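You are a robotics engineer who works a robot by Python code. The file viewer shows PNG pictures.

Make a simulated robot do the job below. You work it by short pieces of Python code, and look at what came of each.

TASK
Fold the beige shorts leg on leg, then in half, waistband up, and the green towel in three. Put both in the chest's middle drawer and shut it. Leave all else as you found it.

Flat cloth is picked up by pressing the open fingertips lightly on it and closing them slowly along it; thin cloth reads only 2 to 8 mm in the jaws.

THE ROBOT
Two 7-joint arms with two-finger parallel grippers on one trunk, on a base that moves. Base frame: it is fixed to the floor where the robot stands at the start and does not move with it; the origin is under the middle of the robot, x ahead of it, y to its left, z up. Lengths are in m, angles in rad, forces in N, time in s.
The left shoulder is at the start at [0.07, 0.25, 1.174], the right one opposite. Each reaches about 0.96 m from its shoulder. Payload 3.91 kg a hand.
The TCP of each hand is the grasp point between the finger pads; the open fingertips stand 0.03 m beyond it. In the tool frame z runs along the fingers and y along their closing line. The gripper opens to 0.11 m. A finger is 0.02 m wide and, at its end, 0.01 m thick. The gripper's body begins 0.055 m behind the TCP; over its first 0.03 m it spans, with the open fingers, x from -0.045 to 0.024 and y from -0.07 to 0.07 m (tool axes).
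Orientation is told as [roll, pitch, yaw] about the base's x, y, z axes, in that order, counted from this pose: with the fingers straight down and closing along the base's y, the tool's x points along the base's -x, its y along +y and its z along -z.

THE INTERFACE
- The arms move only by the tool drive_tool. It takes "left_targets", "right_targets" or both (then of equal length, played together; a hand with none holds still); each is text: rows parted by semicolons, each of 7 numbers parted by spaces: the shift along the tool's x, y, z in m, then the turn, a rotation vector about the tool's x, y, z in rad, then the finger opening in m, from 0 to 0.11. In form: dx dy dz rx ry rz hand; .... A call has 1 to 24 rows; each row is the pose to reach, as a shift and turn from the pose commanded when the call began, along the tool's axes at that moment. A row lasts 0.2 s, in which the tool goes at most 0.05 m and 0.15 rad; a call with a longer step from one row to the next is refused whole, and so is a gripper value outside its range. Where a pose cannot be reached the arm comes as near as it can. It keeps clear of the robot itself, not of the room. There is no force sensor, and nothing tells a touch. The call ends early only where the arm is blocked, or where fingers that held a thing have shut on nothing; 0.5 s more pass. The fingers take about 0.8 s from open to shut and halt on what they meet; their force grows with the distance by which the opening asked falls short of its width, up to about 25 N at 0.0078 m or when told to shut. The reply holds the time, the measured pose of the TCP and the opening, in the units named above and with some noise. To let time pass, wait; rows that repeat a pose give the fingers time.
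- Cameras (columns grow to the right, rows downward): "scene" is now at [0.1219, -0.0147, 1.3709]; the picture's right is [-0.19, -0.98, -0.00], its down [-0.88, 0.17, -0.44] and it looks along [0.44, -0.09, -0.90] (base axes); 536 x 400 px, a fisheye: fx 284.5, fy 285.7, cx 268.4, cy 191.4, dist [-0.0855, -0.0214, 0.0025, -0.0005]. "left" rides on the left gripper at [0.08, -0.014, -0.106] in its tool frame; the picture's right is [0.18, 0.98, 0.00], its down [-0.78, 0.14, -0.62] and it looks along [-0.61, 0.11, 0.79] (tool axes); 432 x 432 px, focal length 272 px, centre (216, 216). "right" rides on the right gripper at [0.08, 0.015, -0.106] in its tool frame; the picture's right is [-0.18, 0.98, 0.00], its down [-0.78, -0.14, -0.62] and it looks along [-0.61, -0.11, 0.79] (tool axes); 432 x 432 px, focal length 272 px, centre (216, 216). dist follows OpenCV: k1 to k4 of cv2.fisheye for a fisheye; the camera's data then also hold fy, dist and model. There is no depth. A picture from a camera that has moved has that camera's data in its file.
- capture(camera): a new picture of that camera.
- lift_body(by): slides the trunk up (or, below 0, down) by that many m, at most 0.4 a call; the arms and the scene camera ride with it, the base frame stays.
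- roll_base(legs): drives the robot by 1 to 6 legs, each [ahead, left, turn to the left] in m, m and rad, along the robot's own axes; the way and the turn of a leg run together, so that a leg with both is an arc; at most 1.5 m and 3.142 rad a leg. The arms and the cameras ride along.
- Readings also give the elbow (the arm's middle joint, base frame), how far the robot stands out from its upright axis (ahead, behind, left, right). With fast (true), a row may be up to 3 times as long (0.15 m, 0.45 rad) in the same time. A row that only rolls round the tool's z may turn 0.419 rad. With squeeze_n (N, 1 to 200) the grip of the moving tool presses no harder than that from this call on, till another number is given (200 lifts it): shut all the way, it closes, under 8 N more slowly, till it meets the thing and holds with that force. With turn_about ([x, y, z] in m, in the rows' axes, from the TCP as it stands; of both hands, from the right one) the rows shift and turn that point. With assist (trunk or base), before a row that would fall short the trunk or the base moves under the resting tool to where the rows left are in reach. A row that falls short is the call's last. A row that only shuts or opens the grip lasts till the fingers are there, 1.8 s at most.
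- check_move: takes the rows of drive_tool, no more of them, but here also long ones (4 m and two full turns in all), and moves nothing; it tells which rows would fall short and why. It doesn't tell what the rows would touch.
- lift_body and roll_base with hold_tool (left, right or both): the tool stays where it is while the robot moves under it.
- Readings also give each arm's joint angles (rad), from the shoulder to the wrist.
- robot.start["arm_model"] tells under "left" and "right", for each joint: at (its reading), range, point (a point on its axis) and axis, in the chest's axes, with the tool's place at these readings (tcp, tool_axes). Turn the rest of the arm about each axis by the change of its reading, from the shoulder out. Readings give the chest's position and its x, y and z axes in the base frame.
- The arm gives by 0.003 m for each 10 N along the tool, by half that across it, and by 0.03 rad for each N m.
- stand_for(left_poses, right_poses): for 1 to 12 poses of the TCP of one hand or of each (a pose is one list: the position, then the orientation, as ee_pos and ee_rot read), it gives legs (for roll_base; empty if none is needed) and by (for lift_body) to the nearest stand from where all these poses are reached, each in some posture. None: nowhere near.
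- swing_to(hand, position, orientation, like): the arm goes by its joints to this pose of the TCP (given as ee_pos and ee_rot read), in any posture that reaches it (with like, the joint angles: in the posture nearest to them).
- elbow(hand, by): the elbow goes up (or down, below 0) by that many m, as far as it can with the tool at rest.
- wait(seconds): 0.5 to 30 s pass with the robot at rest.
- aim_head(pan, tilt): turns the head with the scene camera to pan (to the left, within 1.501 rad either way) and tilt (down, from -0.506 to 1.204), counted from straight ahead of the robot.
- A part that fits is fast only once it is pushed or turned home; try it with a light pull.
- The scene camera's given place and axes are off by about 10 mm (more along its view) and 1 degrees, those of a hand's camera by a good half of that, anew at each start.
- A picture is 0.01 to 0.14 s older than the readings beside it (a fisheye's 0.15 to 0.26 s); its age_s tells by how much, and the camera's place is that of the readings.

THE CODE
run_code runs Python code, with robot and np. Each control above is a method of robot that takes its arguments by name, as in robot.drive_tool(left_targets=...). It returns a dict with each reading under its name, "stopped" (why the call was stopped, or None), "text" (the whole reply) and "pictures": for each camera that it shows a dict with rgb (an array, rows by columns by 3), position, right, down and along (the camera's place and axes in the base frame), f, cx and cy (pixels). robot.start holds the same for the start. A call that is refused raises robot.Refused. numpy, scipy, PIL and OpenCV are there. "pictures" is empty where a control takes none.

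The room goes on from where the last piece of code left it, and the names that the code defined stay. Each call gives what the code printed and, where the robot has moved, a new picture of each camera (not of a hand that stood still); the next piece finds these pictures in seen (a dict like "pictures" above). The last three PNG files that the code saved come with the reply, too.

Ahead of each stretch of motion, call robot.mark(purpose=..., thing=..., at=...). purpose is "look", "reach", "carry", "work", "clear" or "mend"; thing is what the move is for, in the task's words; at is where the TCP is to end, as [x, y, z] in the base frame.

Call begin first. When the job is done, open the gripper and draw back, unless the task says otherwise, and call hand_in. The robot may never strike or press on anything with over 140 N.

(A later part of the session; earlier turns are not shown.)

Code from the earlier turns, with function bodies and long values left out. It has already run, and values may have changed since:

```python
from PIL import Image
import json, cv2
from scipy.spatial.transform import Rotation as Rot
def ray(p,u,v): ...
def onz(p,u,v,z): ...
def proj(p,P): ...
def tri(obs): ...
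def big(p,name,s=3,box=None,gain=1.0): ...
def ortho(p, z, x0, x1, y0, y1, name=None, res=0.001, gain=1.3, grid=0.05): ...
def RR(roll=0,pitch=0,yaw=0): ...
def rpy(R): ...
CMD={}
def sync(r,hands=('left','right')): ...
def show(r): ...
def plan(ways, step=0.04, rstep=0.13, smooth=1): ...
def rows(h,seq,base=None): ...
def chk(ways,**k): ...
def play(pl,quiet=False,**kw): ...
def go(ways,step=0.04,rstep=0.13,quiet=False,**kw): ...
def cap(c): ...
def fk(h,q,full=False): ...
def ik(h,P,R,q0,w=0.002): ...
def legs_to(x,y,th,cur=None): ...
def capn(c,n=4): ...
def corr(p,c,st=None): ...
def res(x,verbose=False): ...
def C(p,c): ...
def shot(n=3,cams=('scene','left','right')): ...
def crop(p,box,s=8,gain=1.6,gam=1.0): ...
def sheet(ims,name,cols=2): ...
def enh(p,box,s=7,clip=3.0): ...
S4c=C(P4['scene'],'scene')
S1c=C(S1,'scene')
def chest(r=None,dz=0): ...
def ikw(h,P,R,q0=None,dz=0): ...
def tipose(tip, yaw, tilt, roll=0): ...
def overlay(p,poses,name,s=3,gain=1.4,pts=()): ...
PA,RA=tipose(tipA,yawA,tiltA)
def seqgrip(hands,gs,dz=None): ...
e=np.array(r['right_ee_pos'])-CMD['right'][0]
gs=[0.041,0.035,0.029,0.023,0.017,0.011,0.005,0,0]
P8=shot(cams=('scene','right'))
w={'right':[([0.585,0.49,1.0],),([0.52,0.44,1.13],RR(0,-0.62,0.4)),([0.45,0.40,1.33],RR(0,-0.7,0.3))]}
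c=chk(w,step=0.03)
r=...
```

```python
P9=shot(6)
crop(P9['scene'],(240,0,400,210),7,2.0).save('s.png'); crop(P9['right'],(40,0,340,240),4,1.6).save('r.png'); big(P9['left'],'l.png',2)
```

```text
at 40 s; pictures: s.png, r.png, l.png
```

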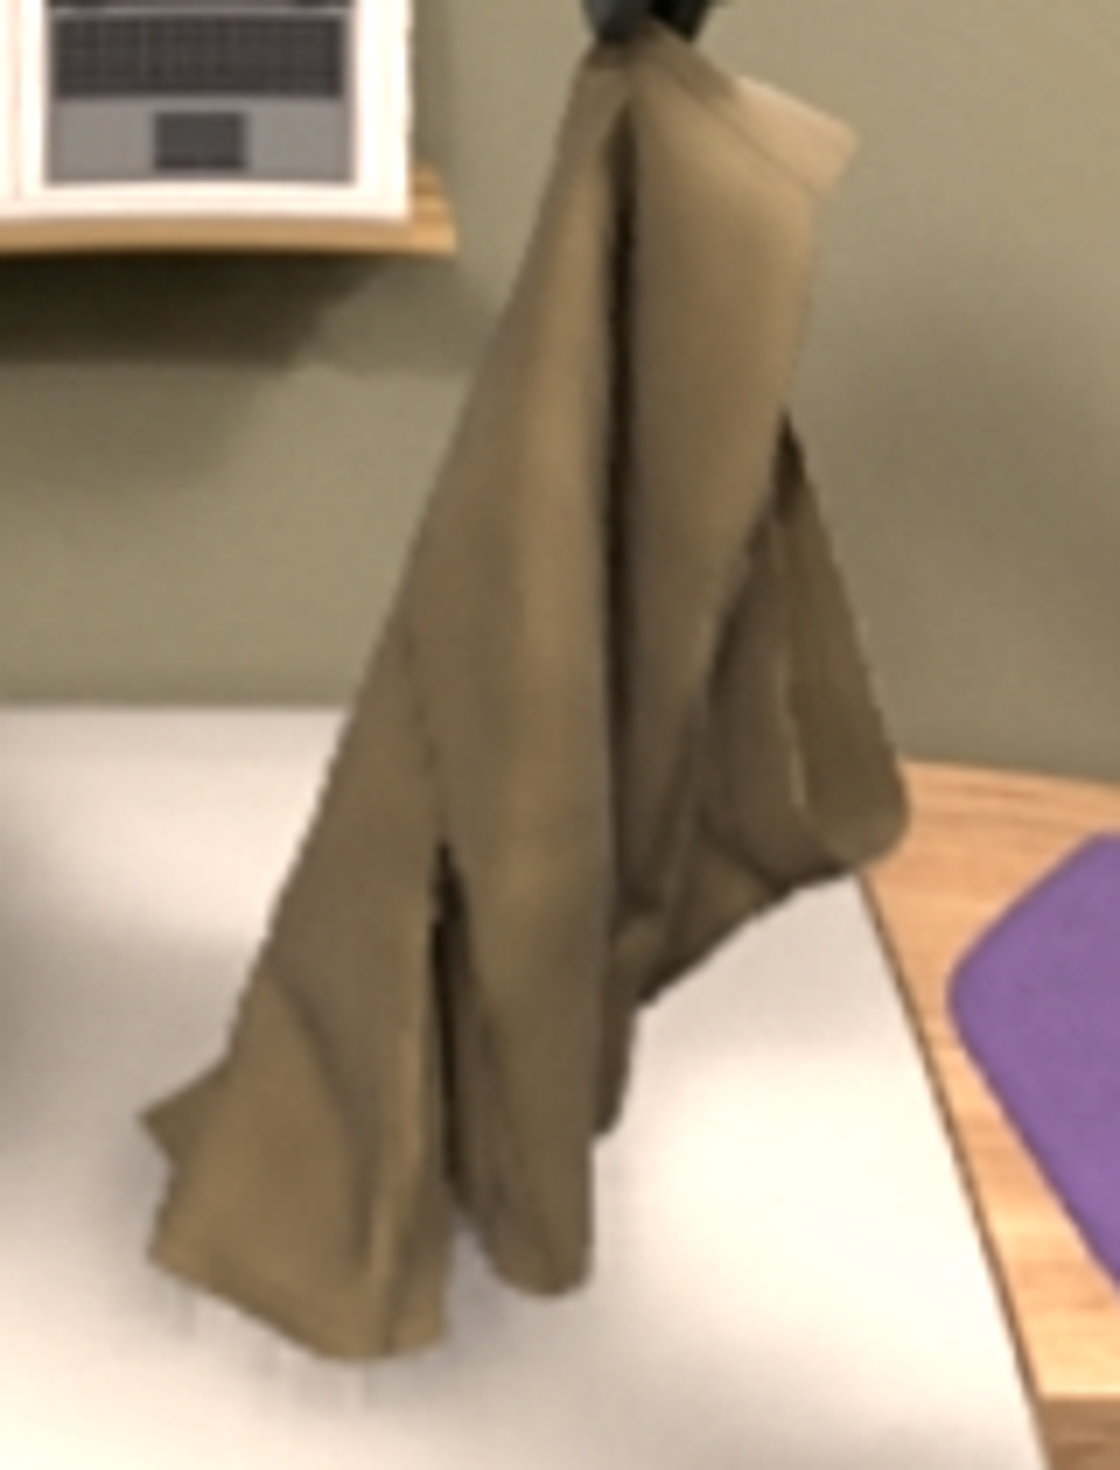

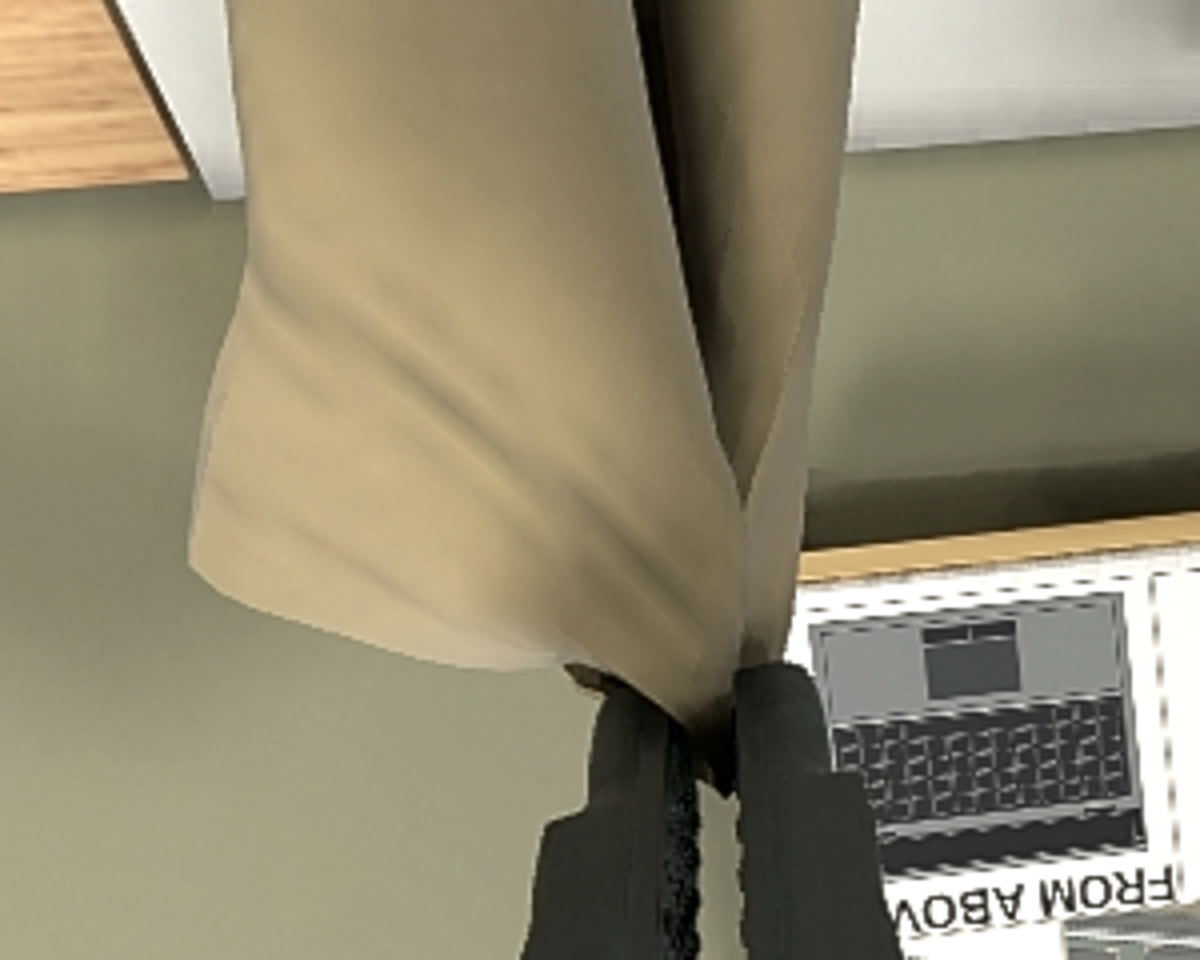

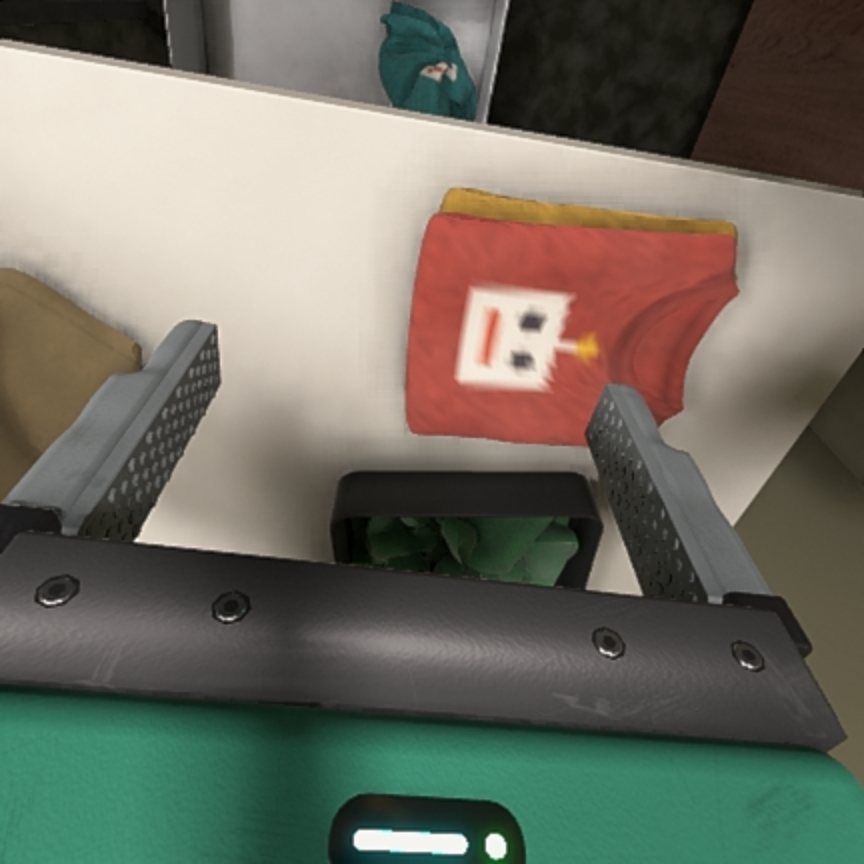

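```python
w={'left':[([0.30,0.66,1.24],RR(0,-0.8,-0.85),0.08)],'right':[([0.45,0.41,1.39],RR(0,-0.75,0.3))]}
robot.mark(purpose="reach",thing="beige shorts",at=[0.30,0.66,1.24])
c=chk(w)
if 'short' not in c['text']:
    r=go(w); r=robot.aim_head(pan=-0.05,tilt=0.55); P10=shot(1); big(P10['left'],'l.png',3,gain=1.3);  big(P10['scene'],'s.png',3,gain=1.6)
```

```text
10 rows: every row is in reach
t 42.0 stopped None base [-0.2497, 0.4222, 0.095] chest z 1.1738
  left [0.2997, 0.66, 1.239] [0.002, -0.801, -0.852] gap 0.08 err mm [-0.3  0.  -1. ] q [1.639, 0.97, -1.089, 1.963, 1.74, -1.25, 0.108]
  right [0.4511, 0.4088, 1.389] [-0.002, -0.747, 0.306] gap 0.007 err mm [ 1.1 -1.2 -1. ] q [1.99, 0.387, -1.23, 1.358, -1.822, 1.597, -2.393]
at 43 s; pictures: scene, right, left, l.png, s.png
```

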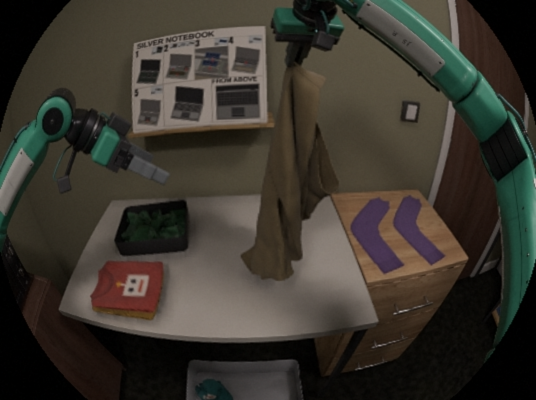

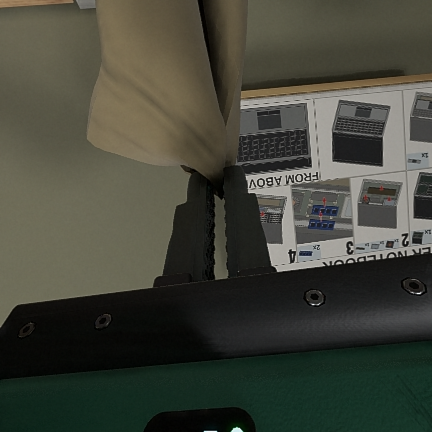

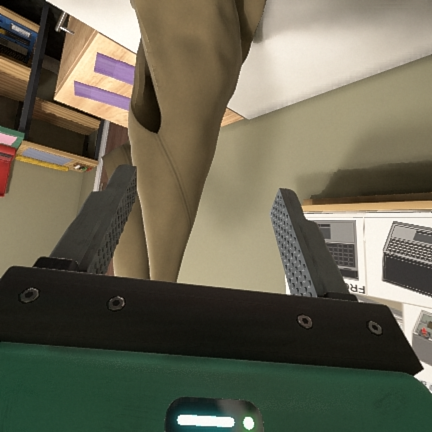

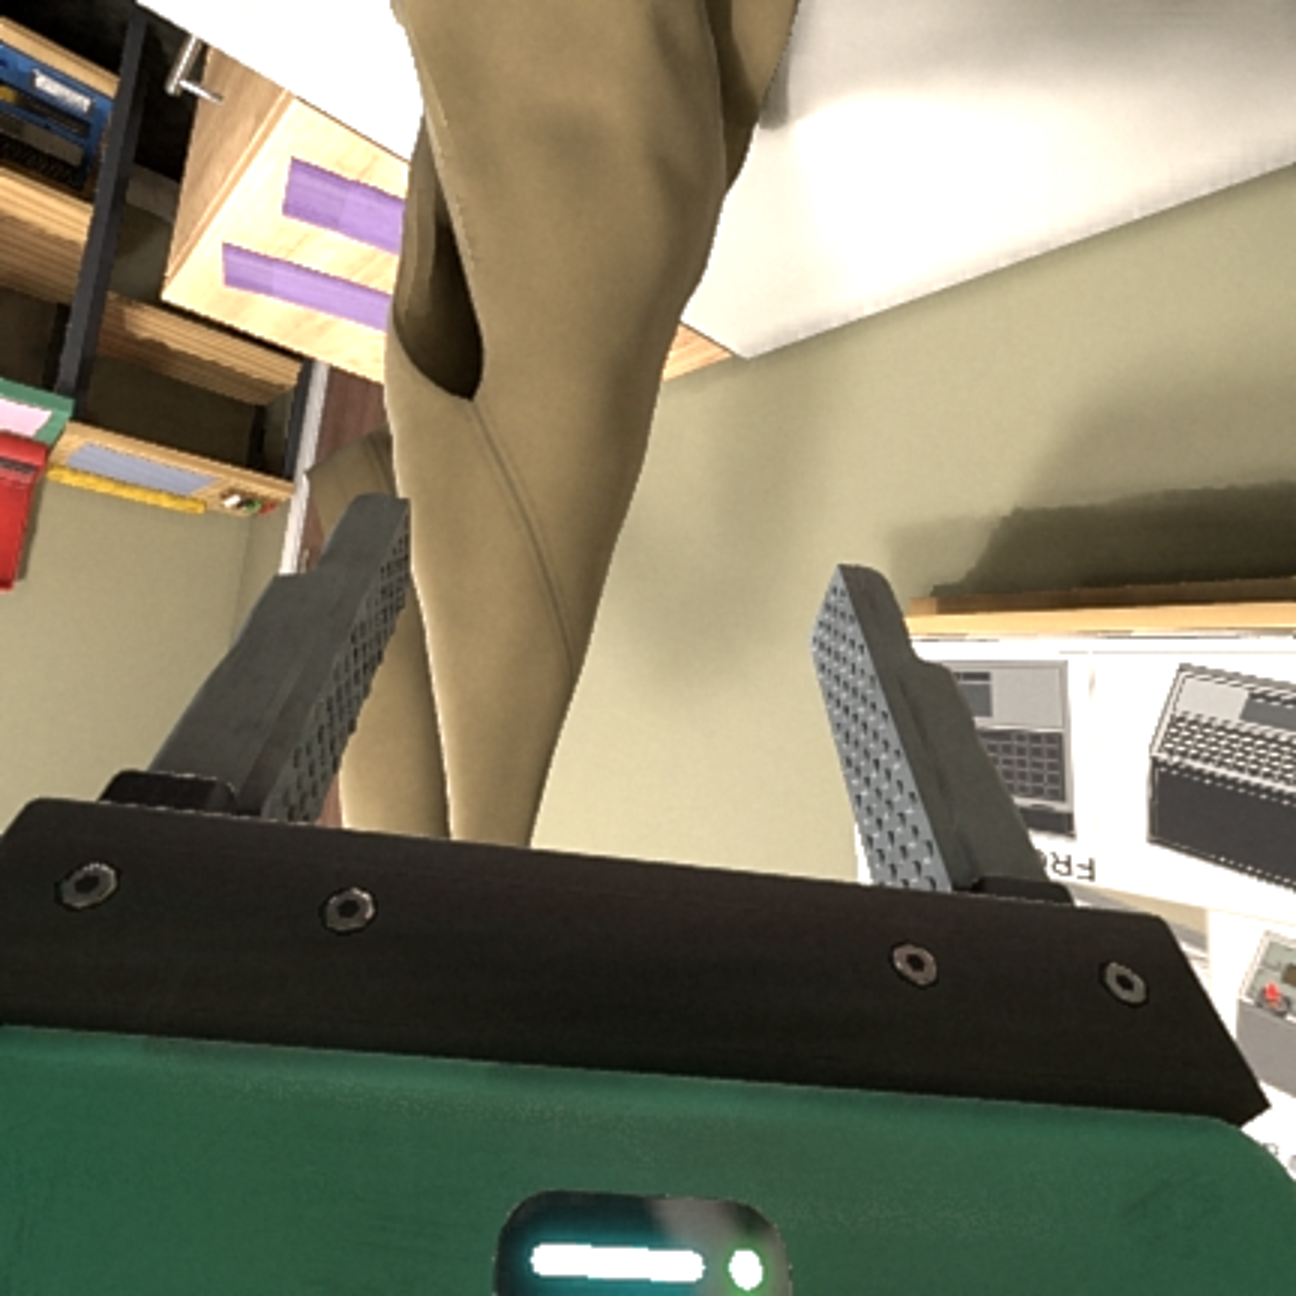

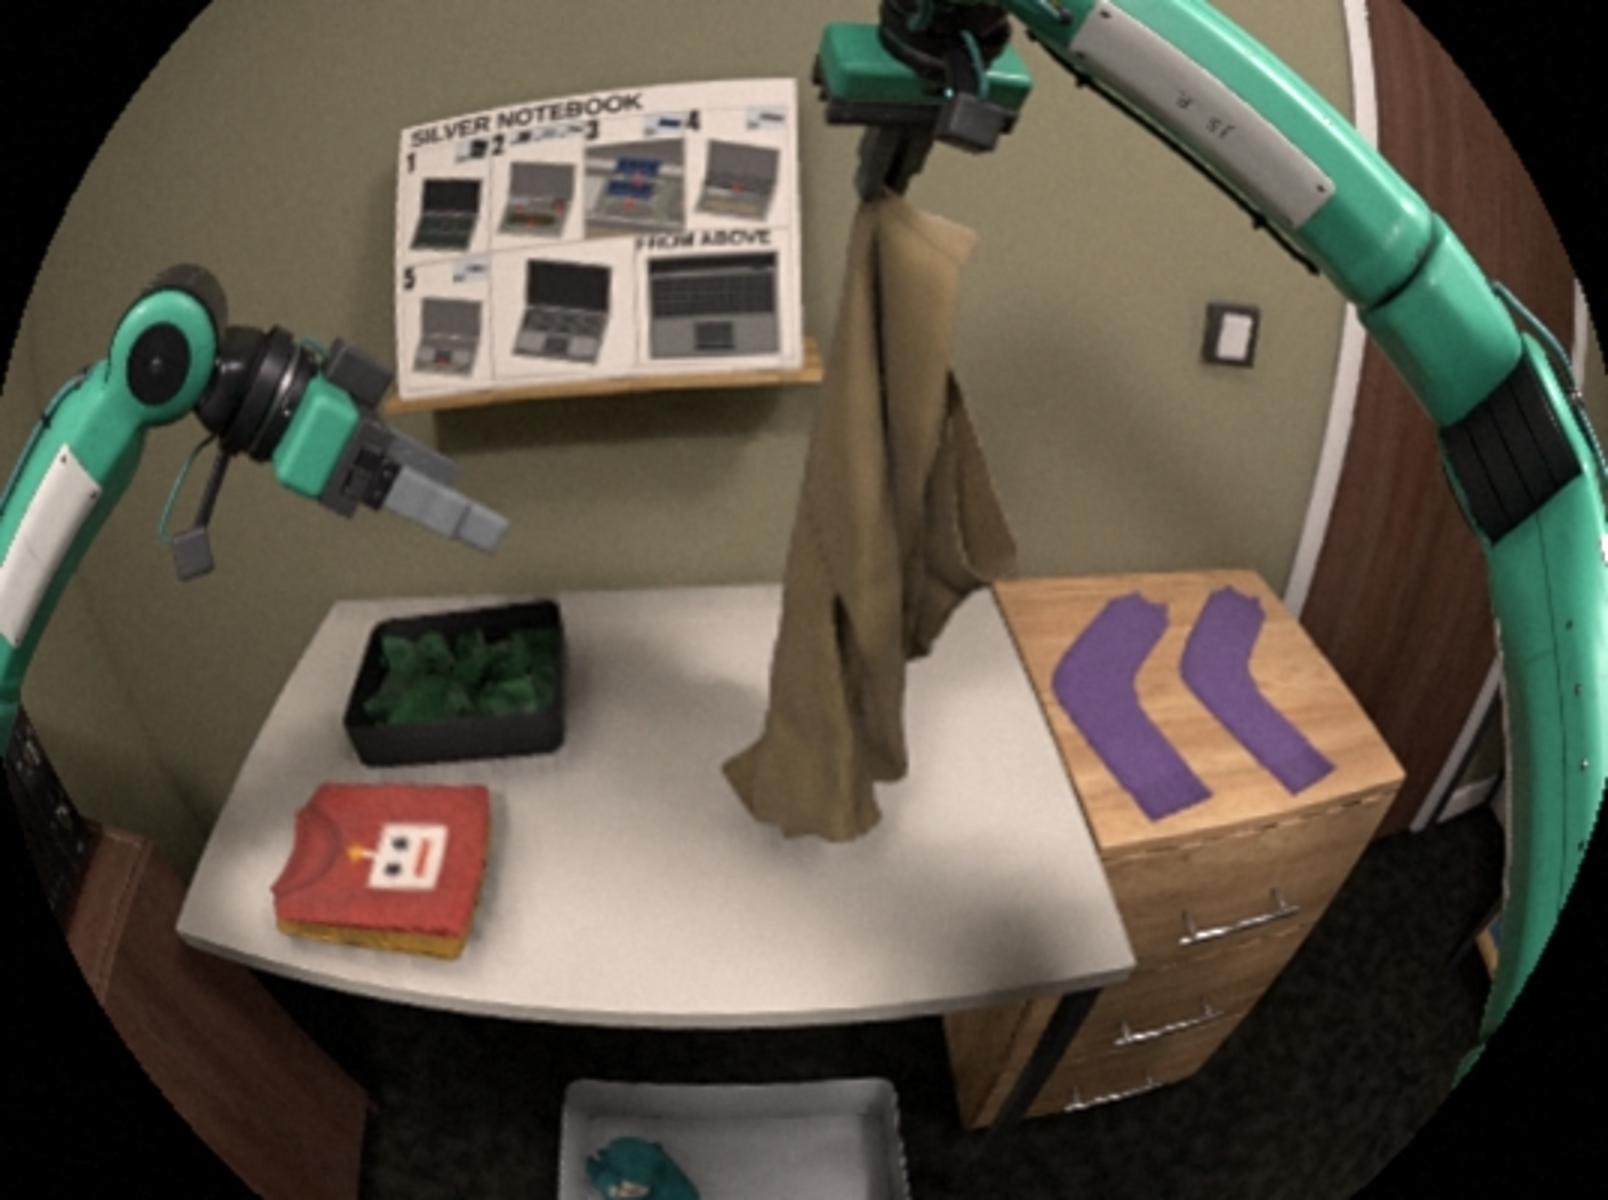

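```python
P10=shot(5)
print('crotch',tri([(P10['left'],472/3,400/3),(P10['scene'],838/3,592/3)]))
print('loop low',tri([(P10['left'],307/3,470/3),(P10['scene'],1015/3,555/3)]))
print('bump',tri([(P10['right'],88,142),(P10['scene'],978/3,232/3)]))
enh(P10['left'],(90,0,280,290),4).rotate(180).save('l.png'); enh(P10['scene'],(230,55,350,290),6).save('s.png')
```

```text
crotch (array([0.4087, 0.4369, 1.1037]), [array([0.1, 0.2]), array([-0. ,  0.2])])
loop low (array([0.3925, 0.3205, 1.1352]), [array([1.7, 5.2]), array([-0.2,  4.3])])
bump (array([0.4586, 0.3498, 1.3439]), [array([-1.5,  0.3]), array([-0.3,  0.1])])
at 43 s; pictures: l.png, s.png
```

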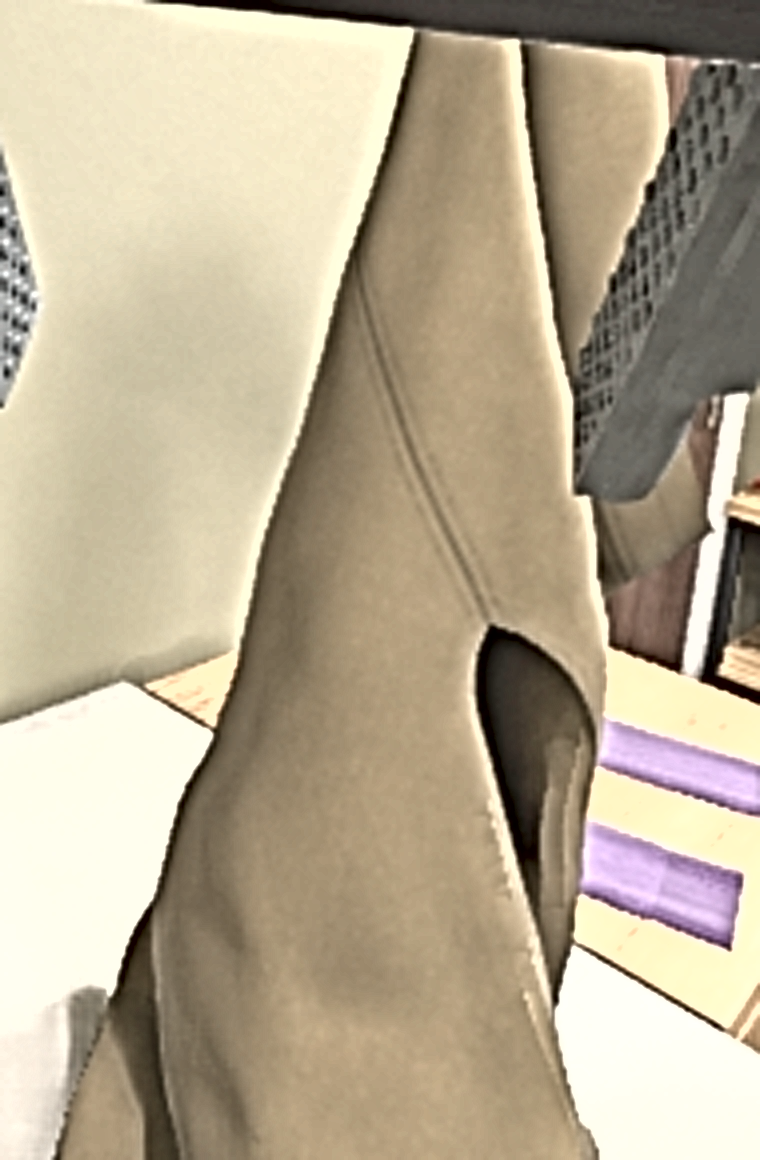

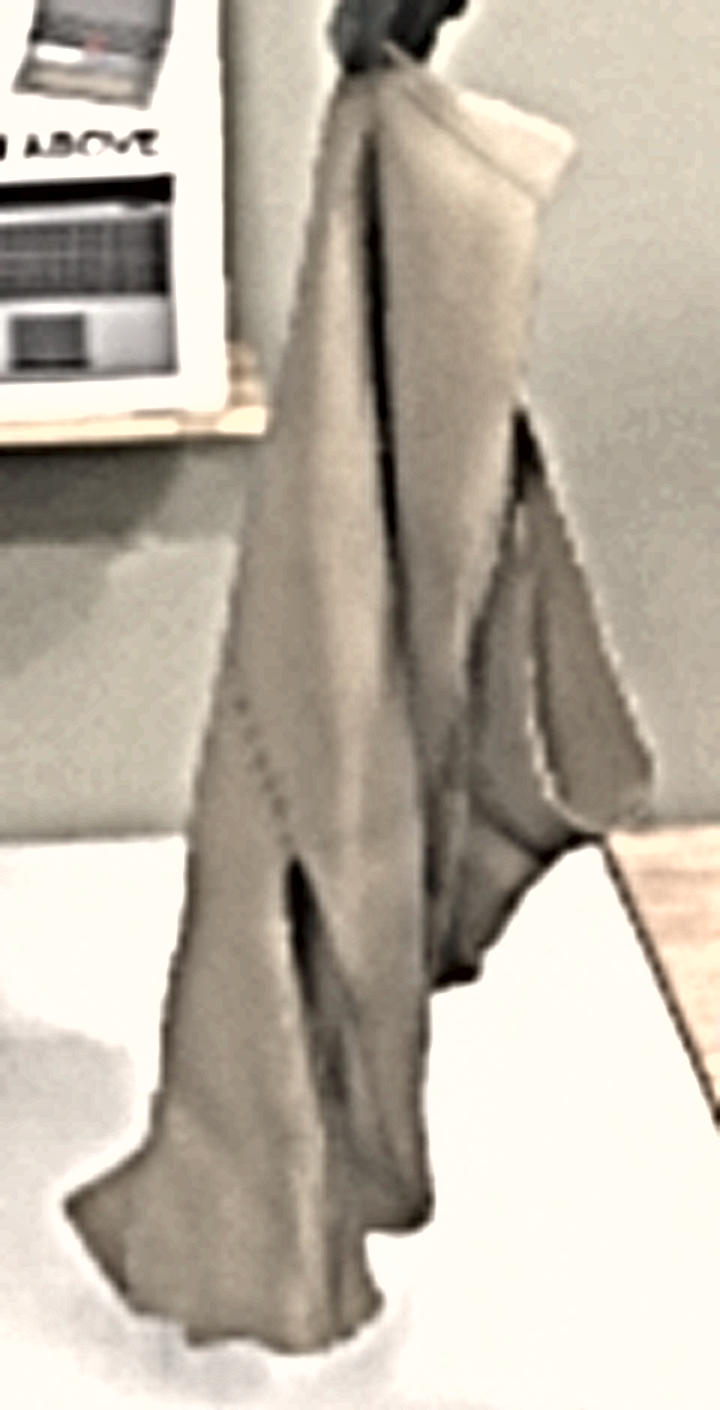

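```python
Rn=RR(0,-0.6,0.3)@Rot.from_rotvec([0,0,2.1]).as_matrix()
w={'right':[([0.46,0.41,1.425],RR(0,-0.7,0.3)@Rot.from_rotvec([0,0,0.5]).as_matrix()),([0.46,0.41,1.43],Rn)]}
robot.mark(purpose="work",thing="beige shorts",at=[0.46,0.41,1.43])
c=chk(w)
if 'short' not in c['text']:
    r=go(w); P11=shot(1); big(P11['left'],'l.png',3,gain=1.3);  big(P11['scene'],'s.png',3,gain=1.6)
```

```text
17 rows: every row is in reach
t 47.3 stopped None base [-0.2497, 0.4223, 0.095] chest z 1.1737
  left [0.2993, 0.6604, 1.2395] [0.0, -0.801, -0.85] gap 0.08 err mm [-0.7  0.4 -0.5] q [1.641, 0.972, -1.089, 1.963, 1.742, -1.251, 0.112]
  right [0.4608, 0.4093, 1.4294] [0.525, 0.29, -1.719] gap 0.0058 err mm [ 0.8 -0.7 -0.6] q [2.005, 0.237, -1.084, 1.058, -1.845, 1.798, -0.461]
at 48 s; pictures: scene, right, l.png, s.png
```

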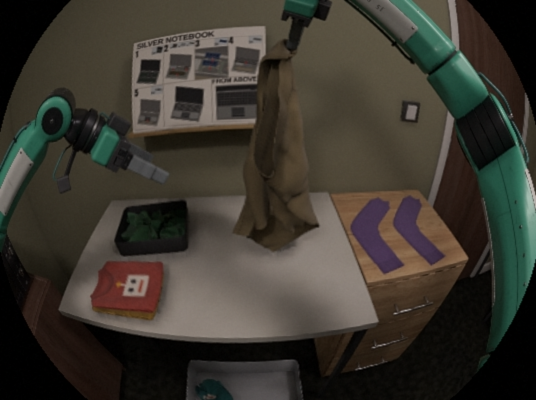

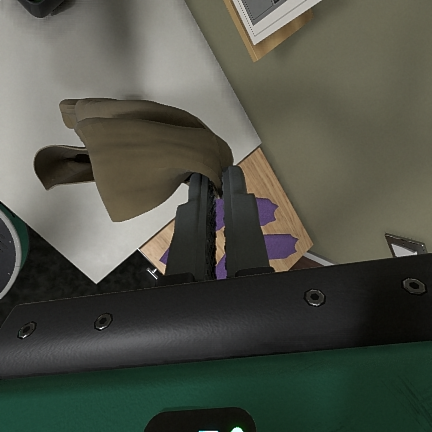

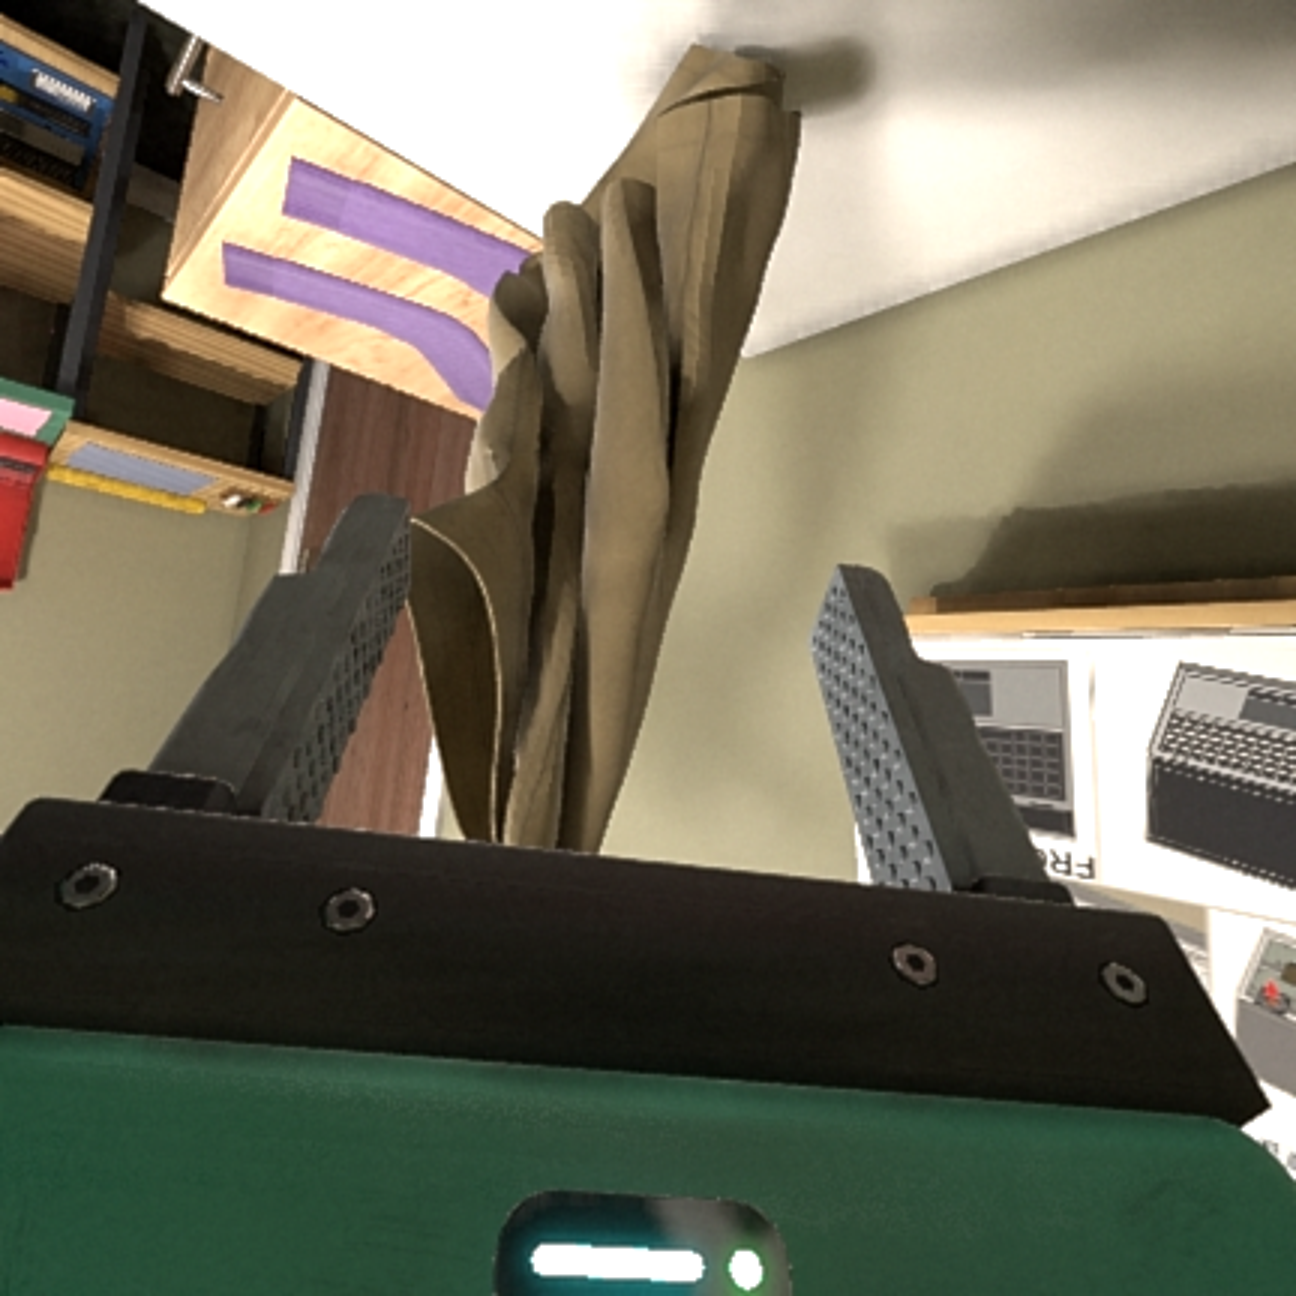

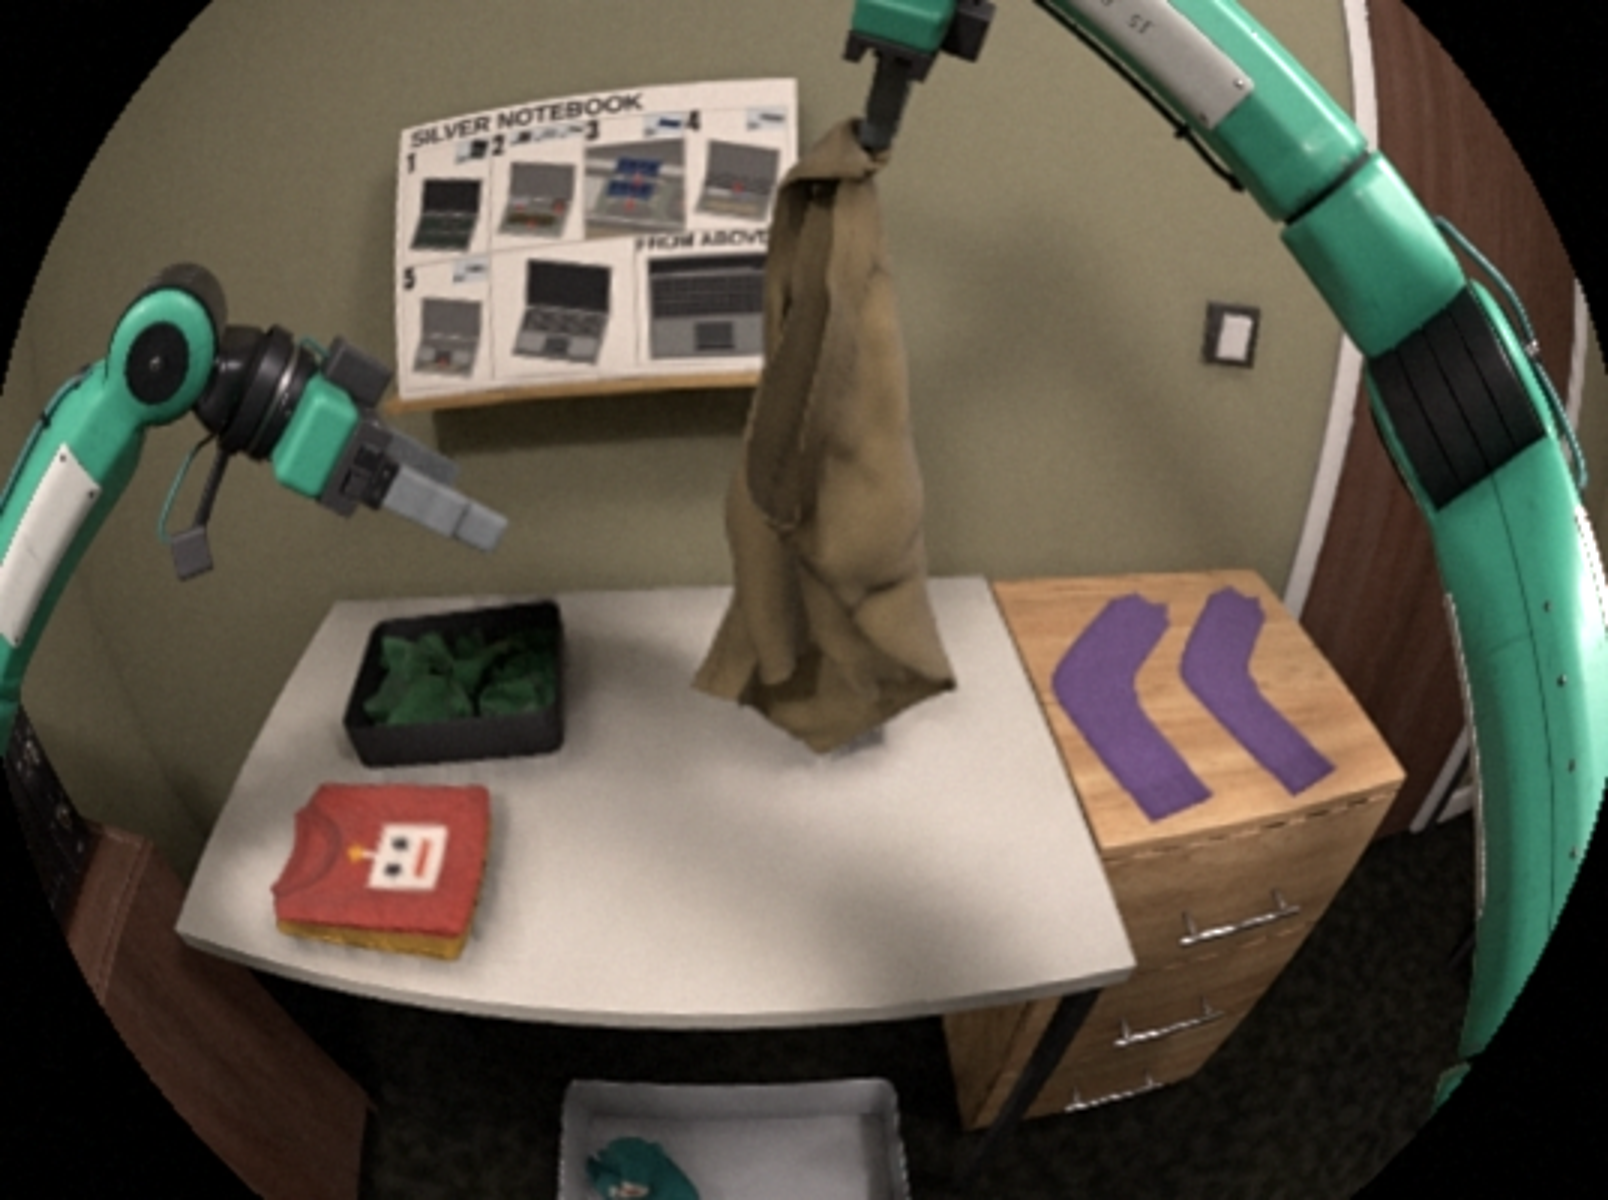

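```python
P11=shot(6)
enh(P11['left'],(120,0,280,290),5).rotate(180).save('l.png'); enh(P11['scene'],(220,30,330,260),6).save('s.png'); enh(P11['right'],(20,80,250,240),6).save('r.png')
```

```text
at 50 s; pictures: l.png, s.png, r.png
```

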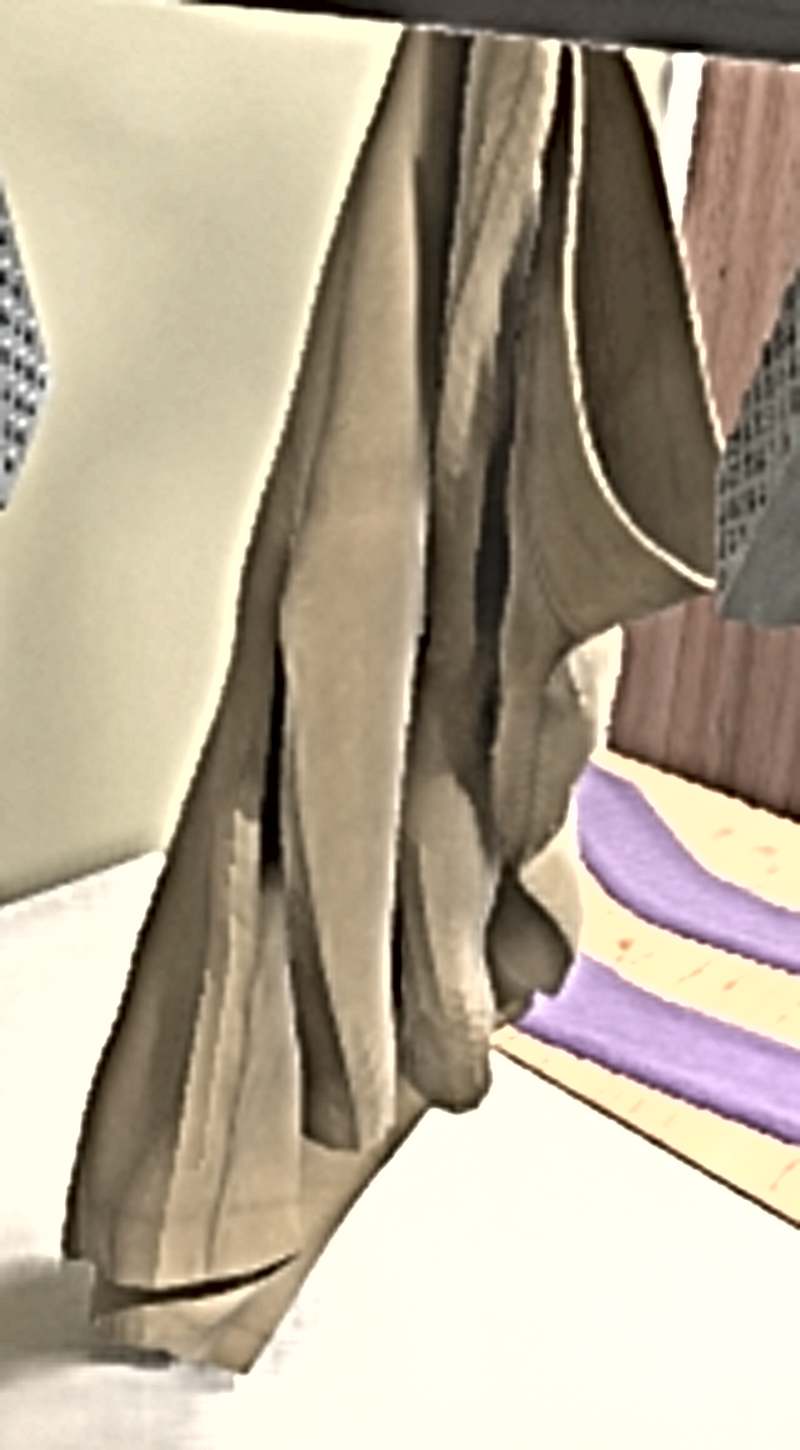

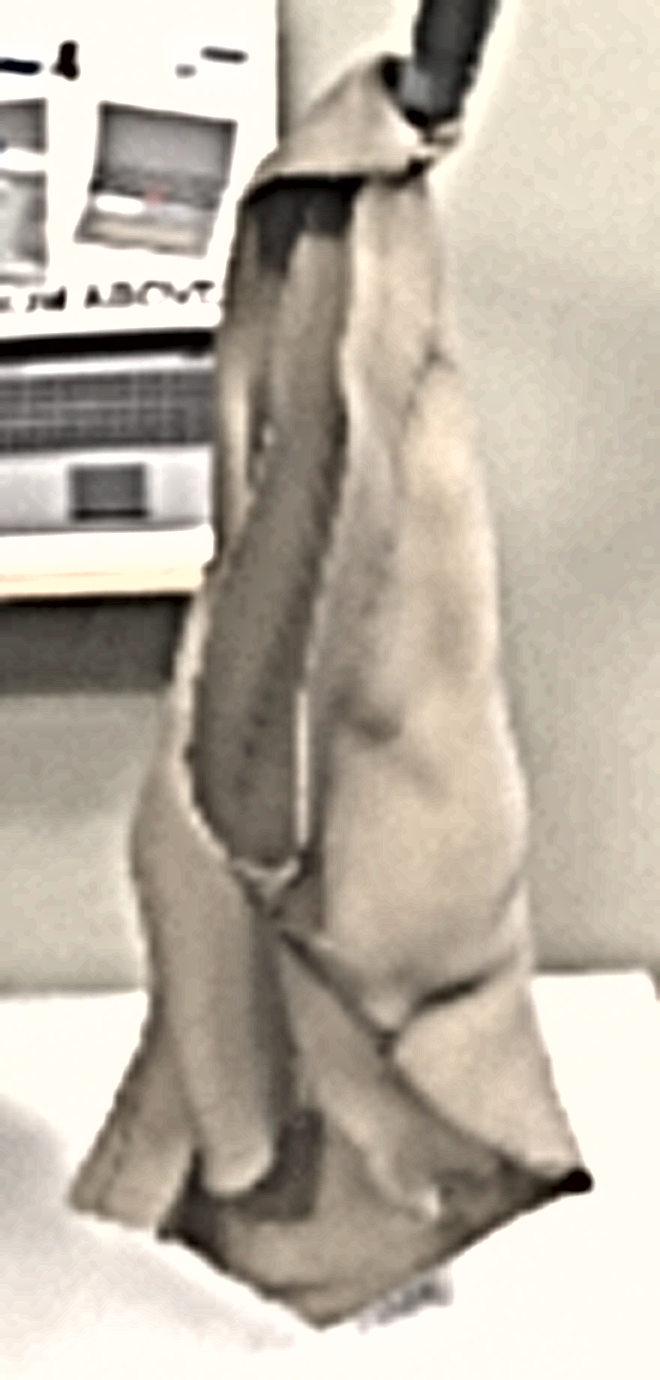

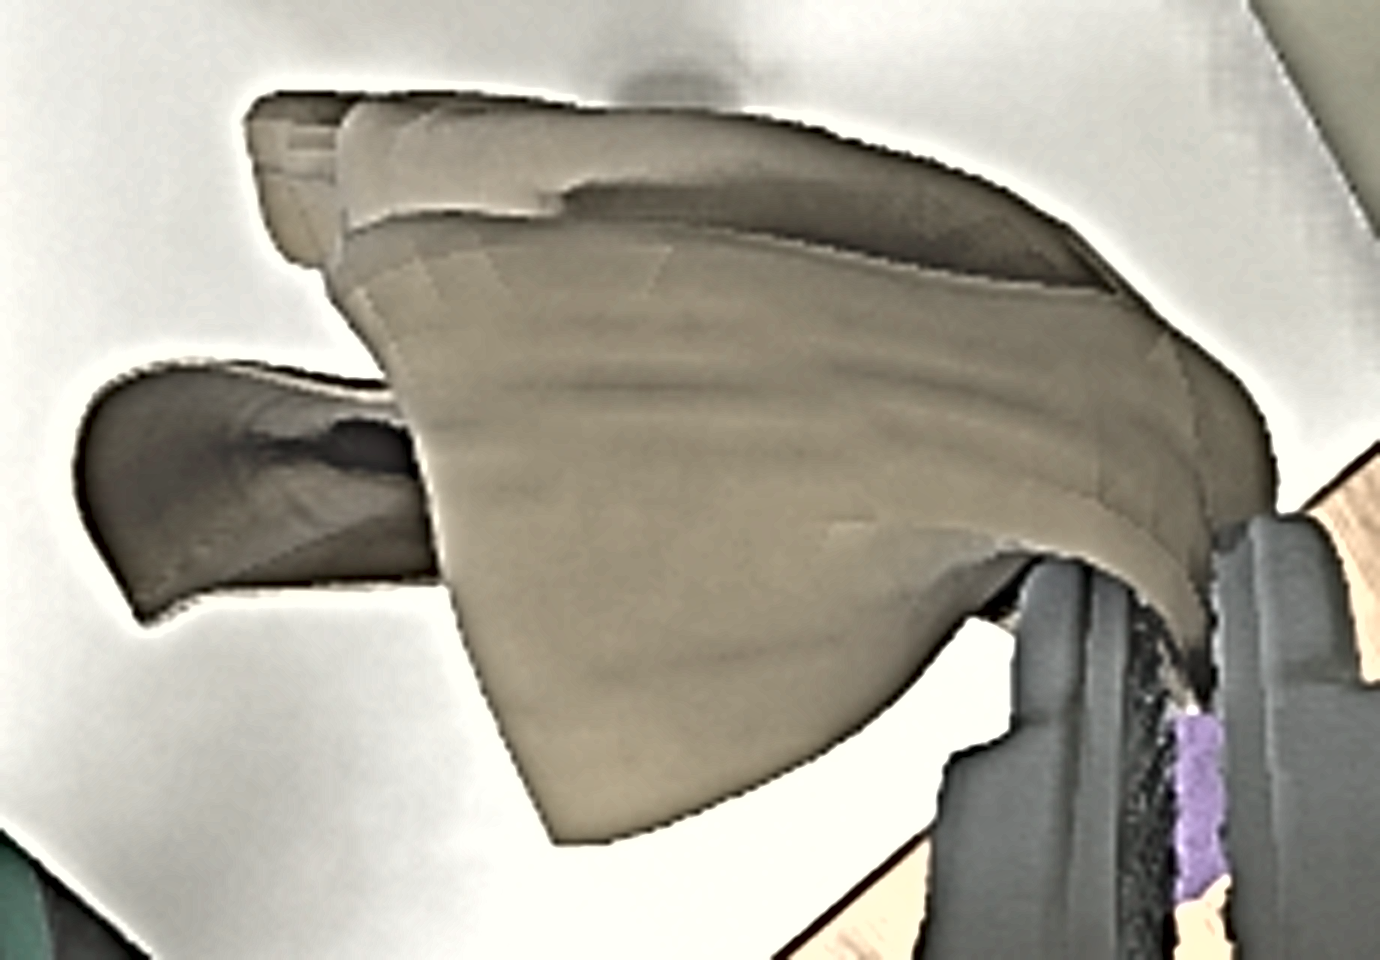

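```python
R11,S11,L11=P11['right'],P11['scene'],P11['left']
def LU(x,y): return (L11,280-x/5,290-y/5)
def SU(x,y): return (S11,220+x/6,30+y/6)
def RU(x,y): return (R11,20+x/6,80+y/6)
print('corner',tri([RU(145,625),SU(272,880)]))
print('corner',tri([RU(145,625),SU(300,860)]))
print('bump',tri([RU(555,840),SU(245,195)]))
print('left strand',tri([RU(200,362),LU(575,400)]),tri([SU(190,760),LU(575,400)]))
print('band lower edge',tri([LU(565,650),SU(275,920)]))
print('hem short',tri([LU(295,1250),SU(70,1200)]),'hem low',tri([LU(250,1372),SU(320,1328)]))
# trace the band edge seen in the left camera onto the other views
im=[]
for p,box,s in((R11,(20,80,140,240),7),(S11,(230,110,310,200),10)):
    a=np.array(enh(p,box,s))
    for (x,y),col in zip([(572,250),(578,400),(610,500),(660,555),(712,585)],[(255,0,0),(0,255,0),(0,0,255),(255,0,255),(0,255,255)]):
        _,u,v=LU(x,y); q=L11['position']+np.linspace(0.25,0.5,30)[:,None]*ray(L11,u,v)
        cv2.polylines(a,[((proj(p,q)-box[:2])*s).astype(np.int32)],False,col,1)
    im.append(Image.fromarray(a))
sheet(im,'a.png')
```

```text
corner (array([0.3682, 0.4579, 1.1739]), [array([-3.2, -3.3]), array([ 2.6, -0.1])])
corner (array([0.3695, 0.4538, 1.1799]), [array([-0.3, -0.3]), array([ 0.2, -0. ])])
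bump (array([0.4172, 0.4479, 1.3796]), [array([-29.7, -33.3]), array([13., -3.])])
left strand (array([0.407 , 0.4844, 1.2131]), [array([-0.6,  1.7]), array([1.5, 0.2])]) (array([0.3967, 0.4902, 1.2077]), [array([-0.6, -3.8]), array([-1.8, -5.8])])
band lower edge (array([0.409 , 0.4645, 1.1414]), [array([-1. , -3.3]), array([-0.1, -2.2])])
hem short (array([0.4063, 0.5436, 1.0145]), [array([0.2, 1.4]), array([-0.1,  0.6])]) hem low (array([0.5066, 0.4526, 0.8572]), [array([0.1, 0.8]), array([-0.1,  0.4])])
at 50 s; pictures: a.png
```

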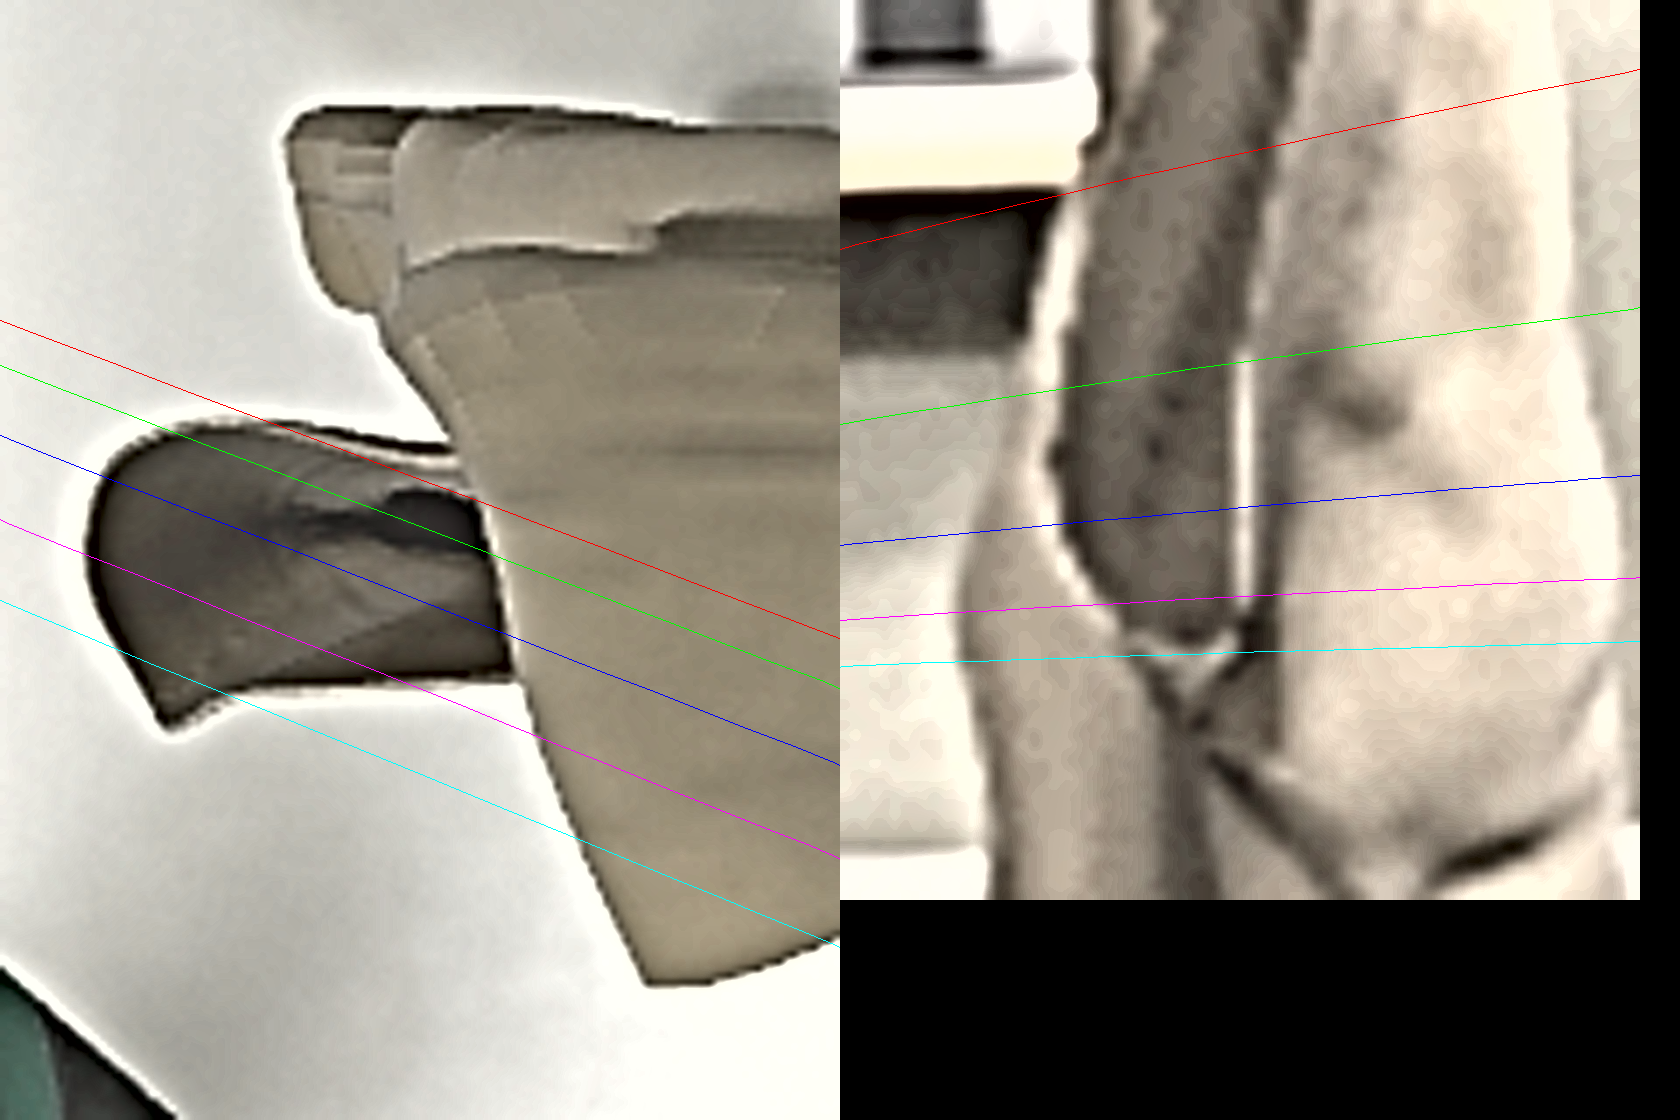

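```python
RB=RR(0,-0.85,-0.25); PB=np.array([0.389,0.463,1.169])
pre=PB-RB[:,2]*0.075
w={'left':[([0.30,0.56,1.235],RR(0,-0.85,-0.5),0.085),(pre,RB,0.085)]}
robot.mark(purpose="reach",thing="beige shorts",at=[float(x) for x in PB])
c=chk(w)
if 'short' not in c['text']:
    r=go(w); P12=shot(3); overlay(P12['left'],[(PB,RB,0.085),(PB,RB,0.0)],'l.png',gain=1.3);  overlay(P12['right'],[(PB,RB,0.085),(PB,RB,0.0)],'r.png',gain=1.4)
```

```text
6 rows: every row is in reach
t 51.8 stopped None base [-0.2497, 0.4223, 0.095] chest z 1.173
  left [0.3332, 0.4762, 1.2183] [-0.003, -0.848, -0.248] gap 0.085 err mm [-1.2 -0.7 -0.2] q [1.799, 0.45, -1.344, 1.967, 1.1, -1.463, 1.183]
  right [0.4607, 0.4087, 1.4297] [0.527, 0.29, -1.716] gap 0.0058 err mm [ 0.7 -1.3 -0.3] q [2.007, 0.237, -1.084, 1.058, -1.843, 1.798, -0.463]
at 55 s; pictures: scene, left, l.png, r.png
```

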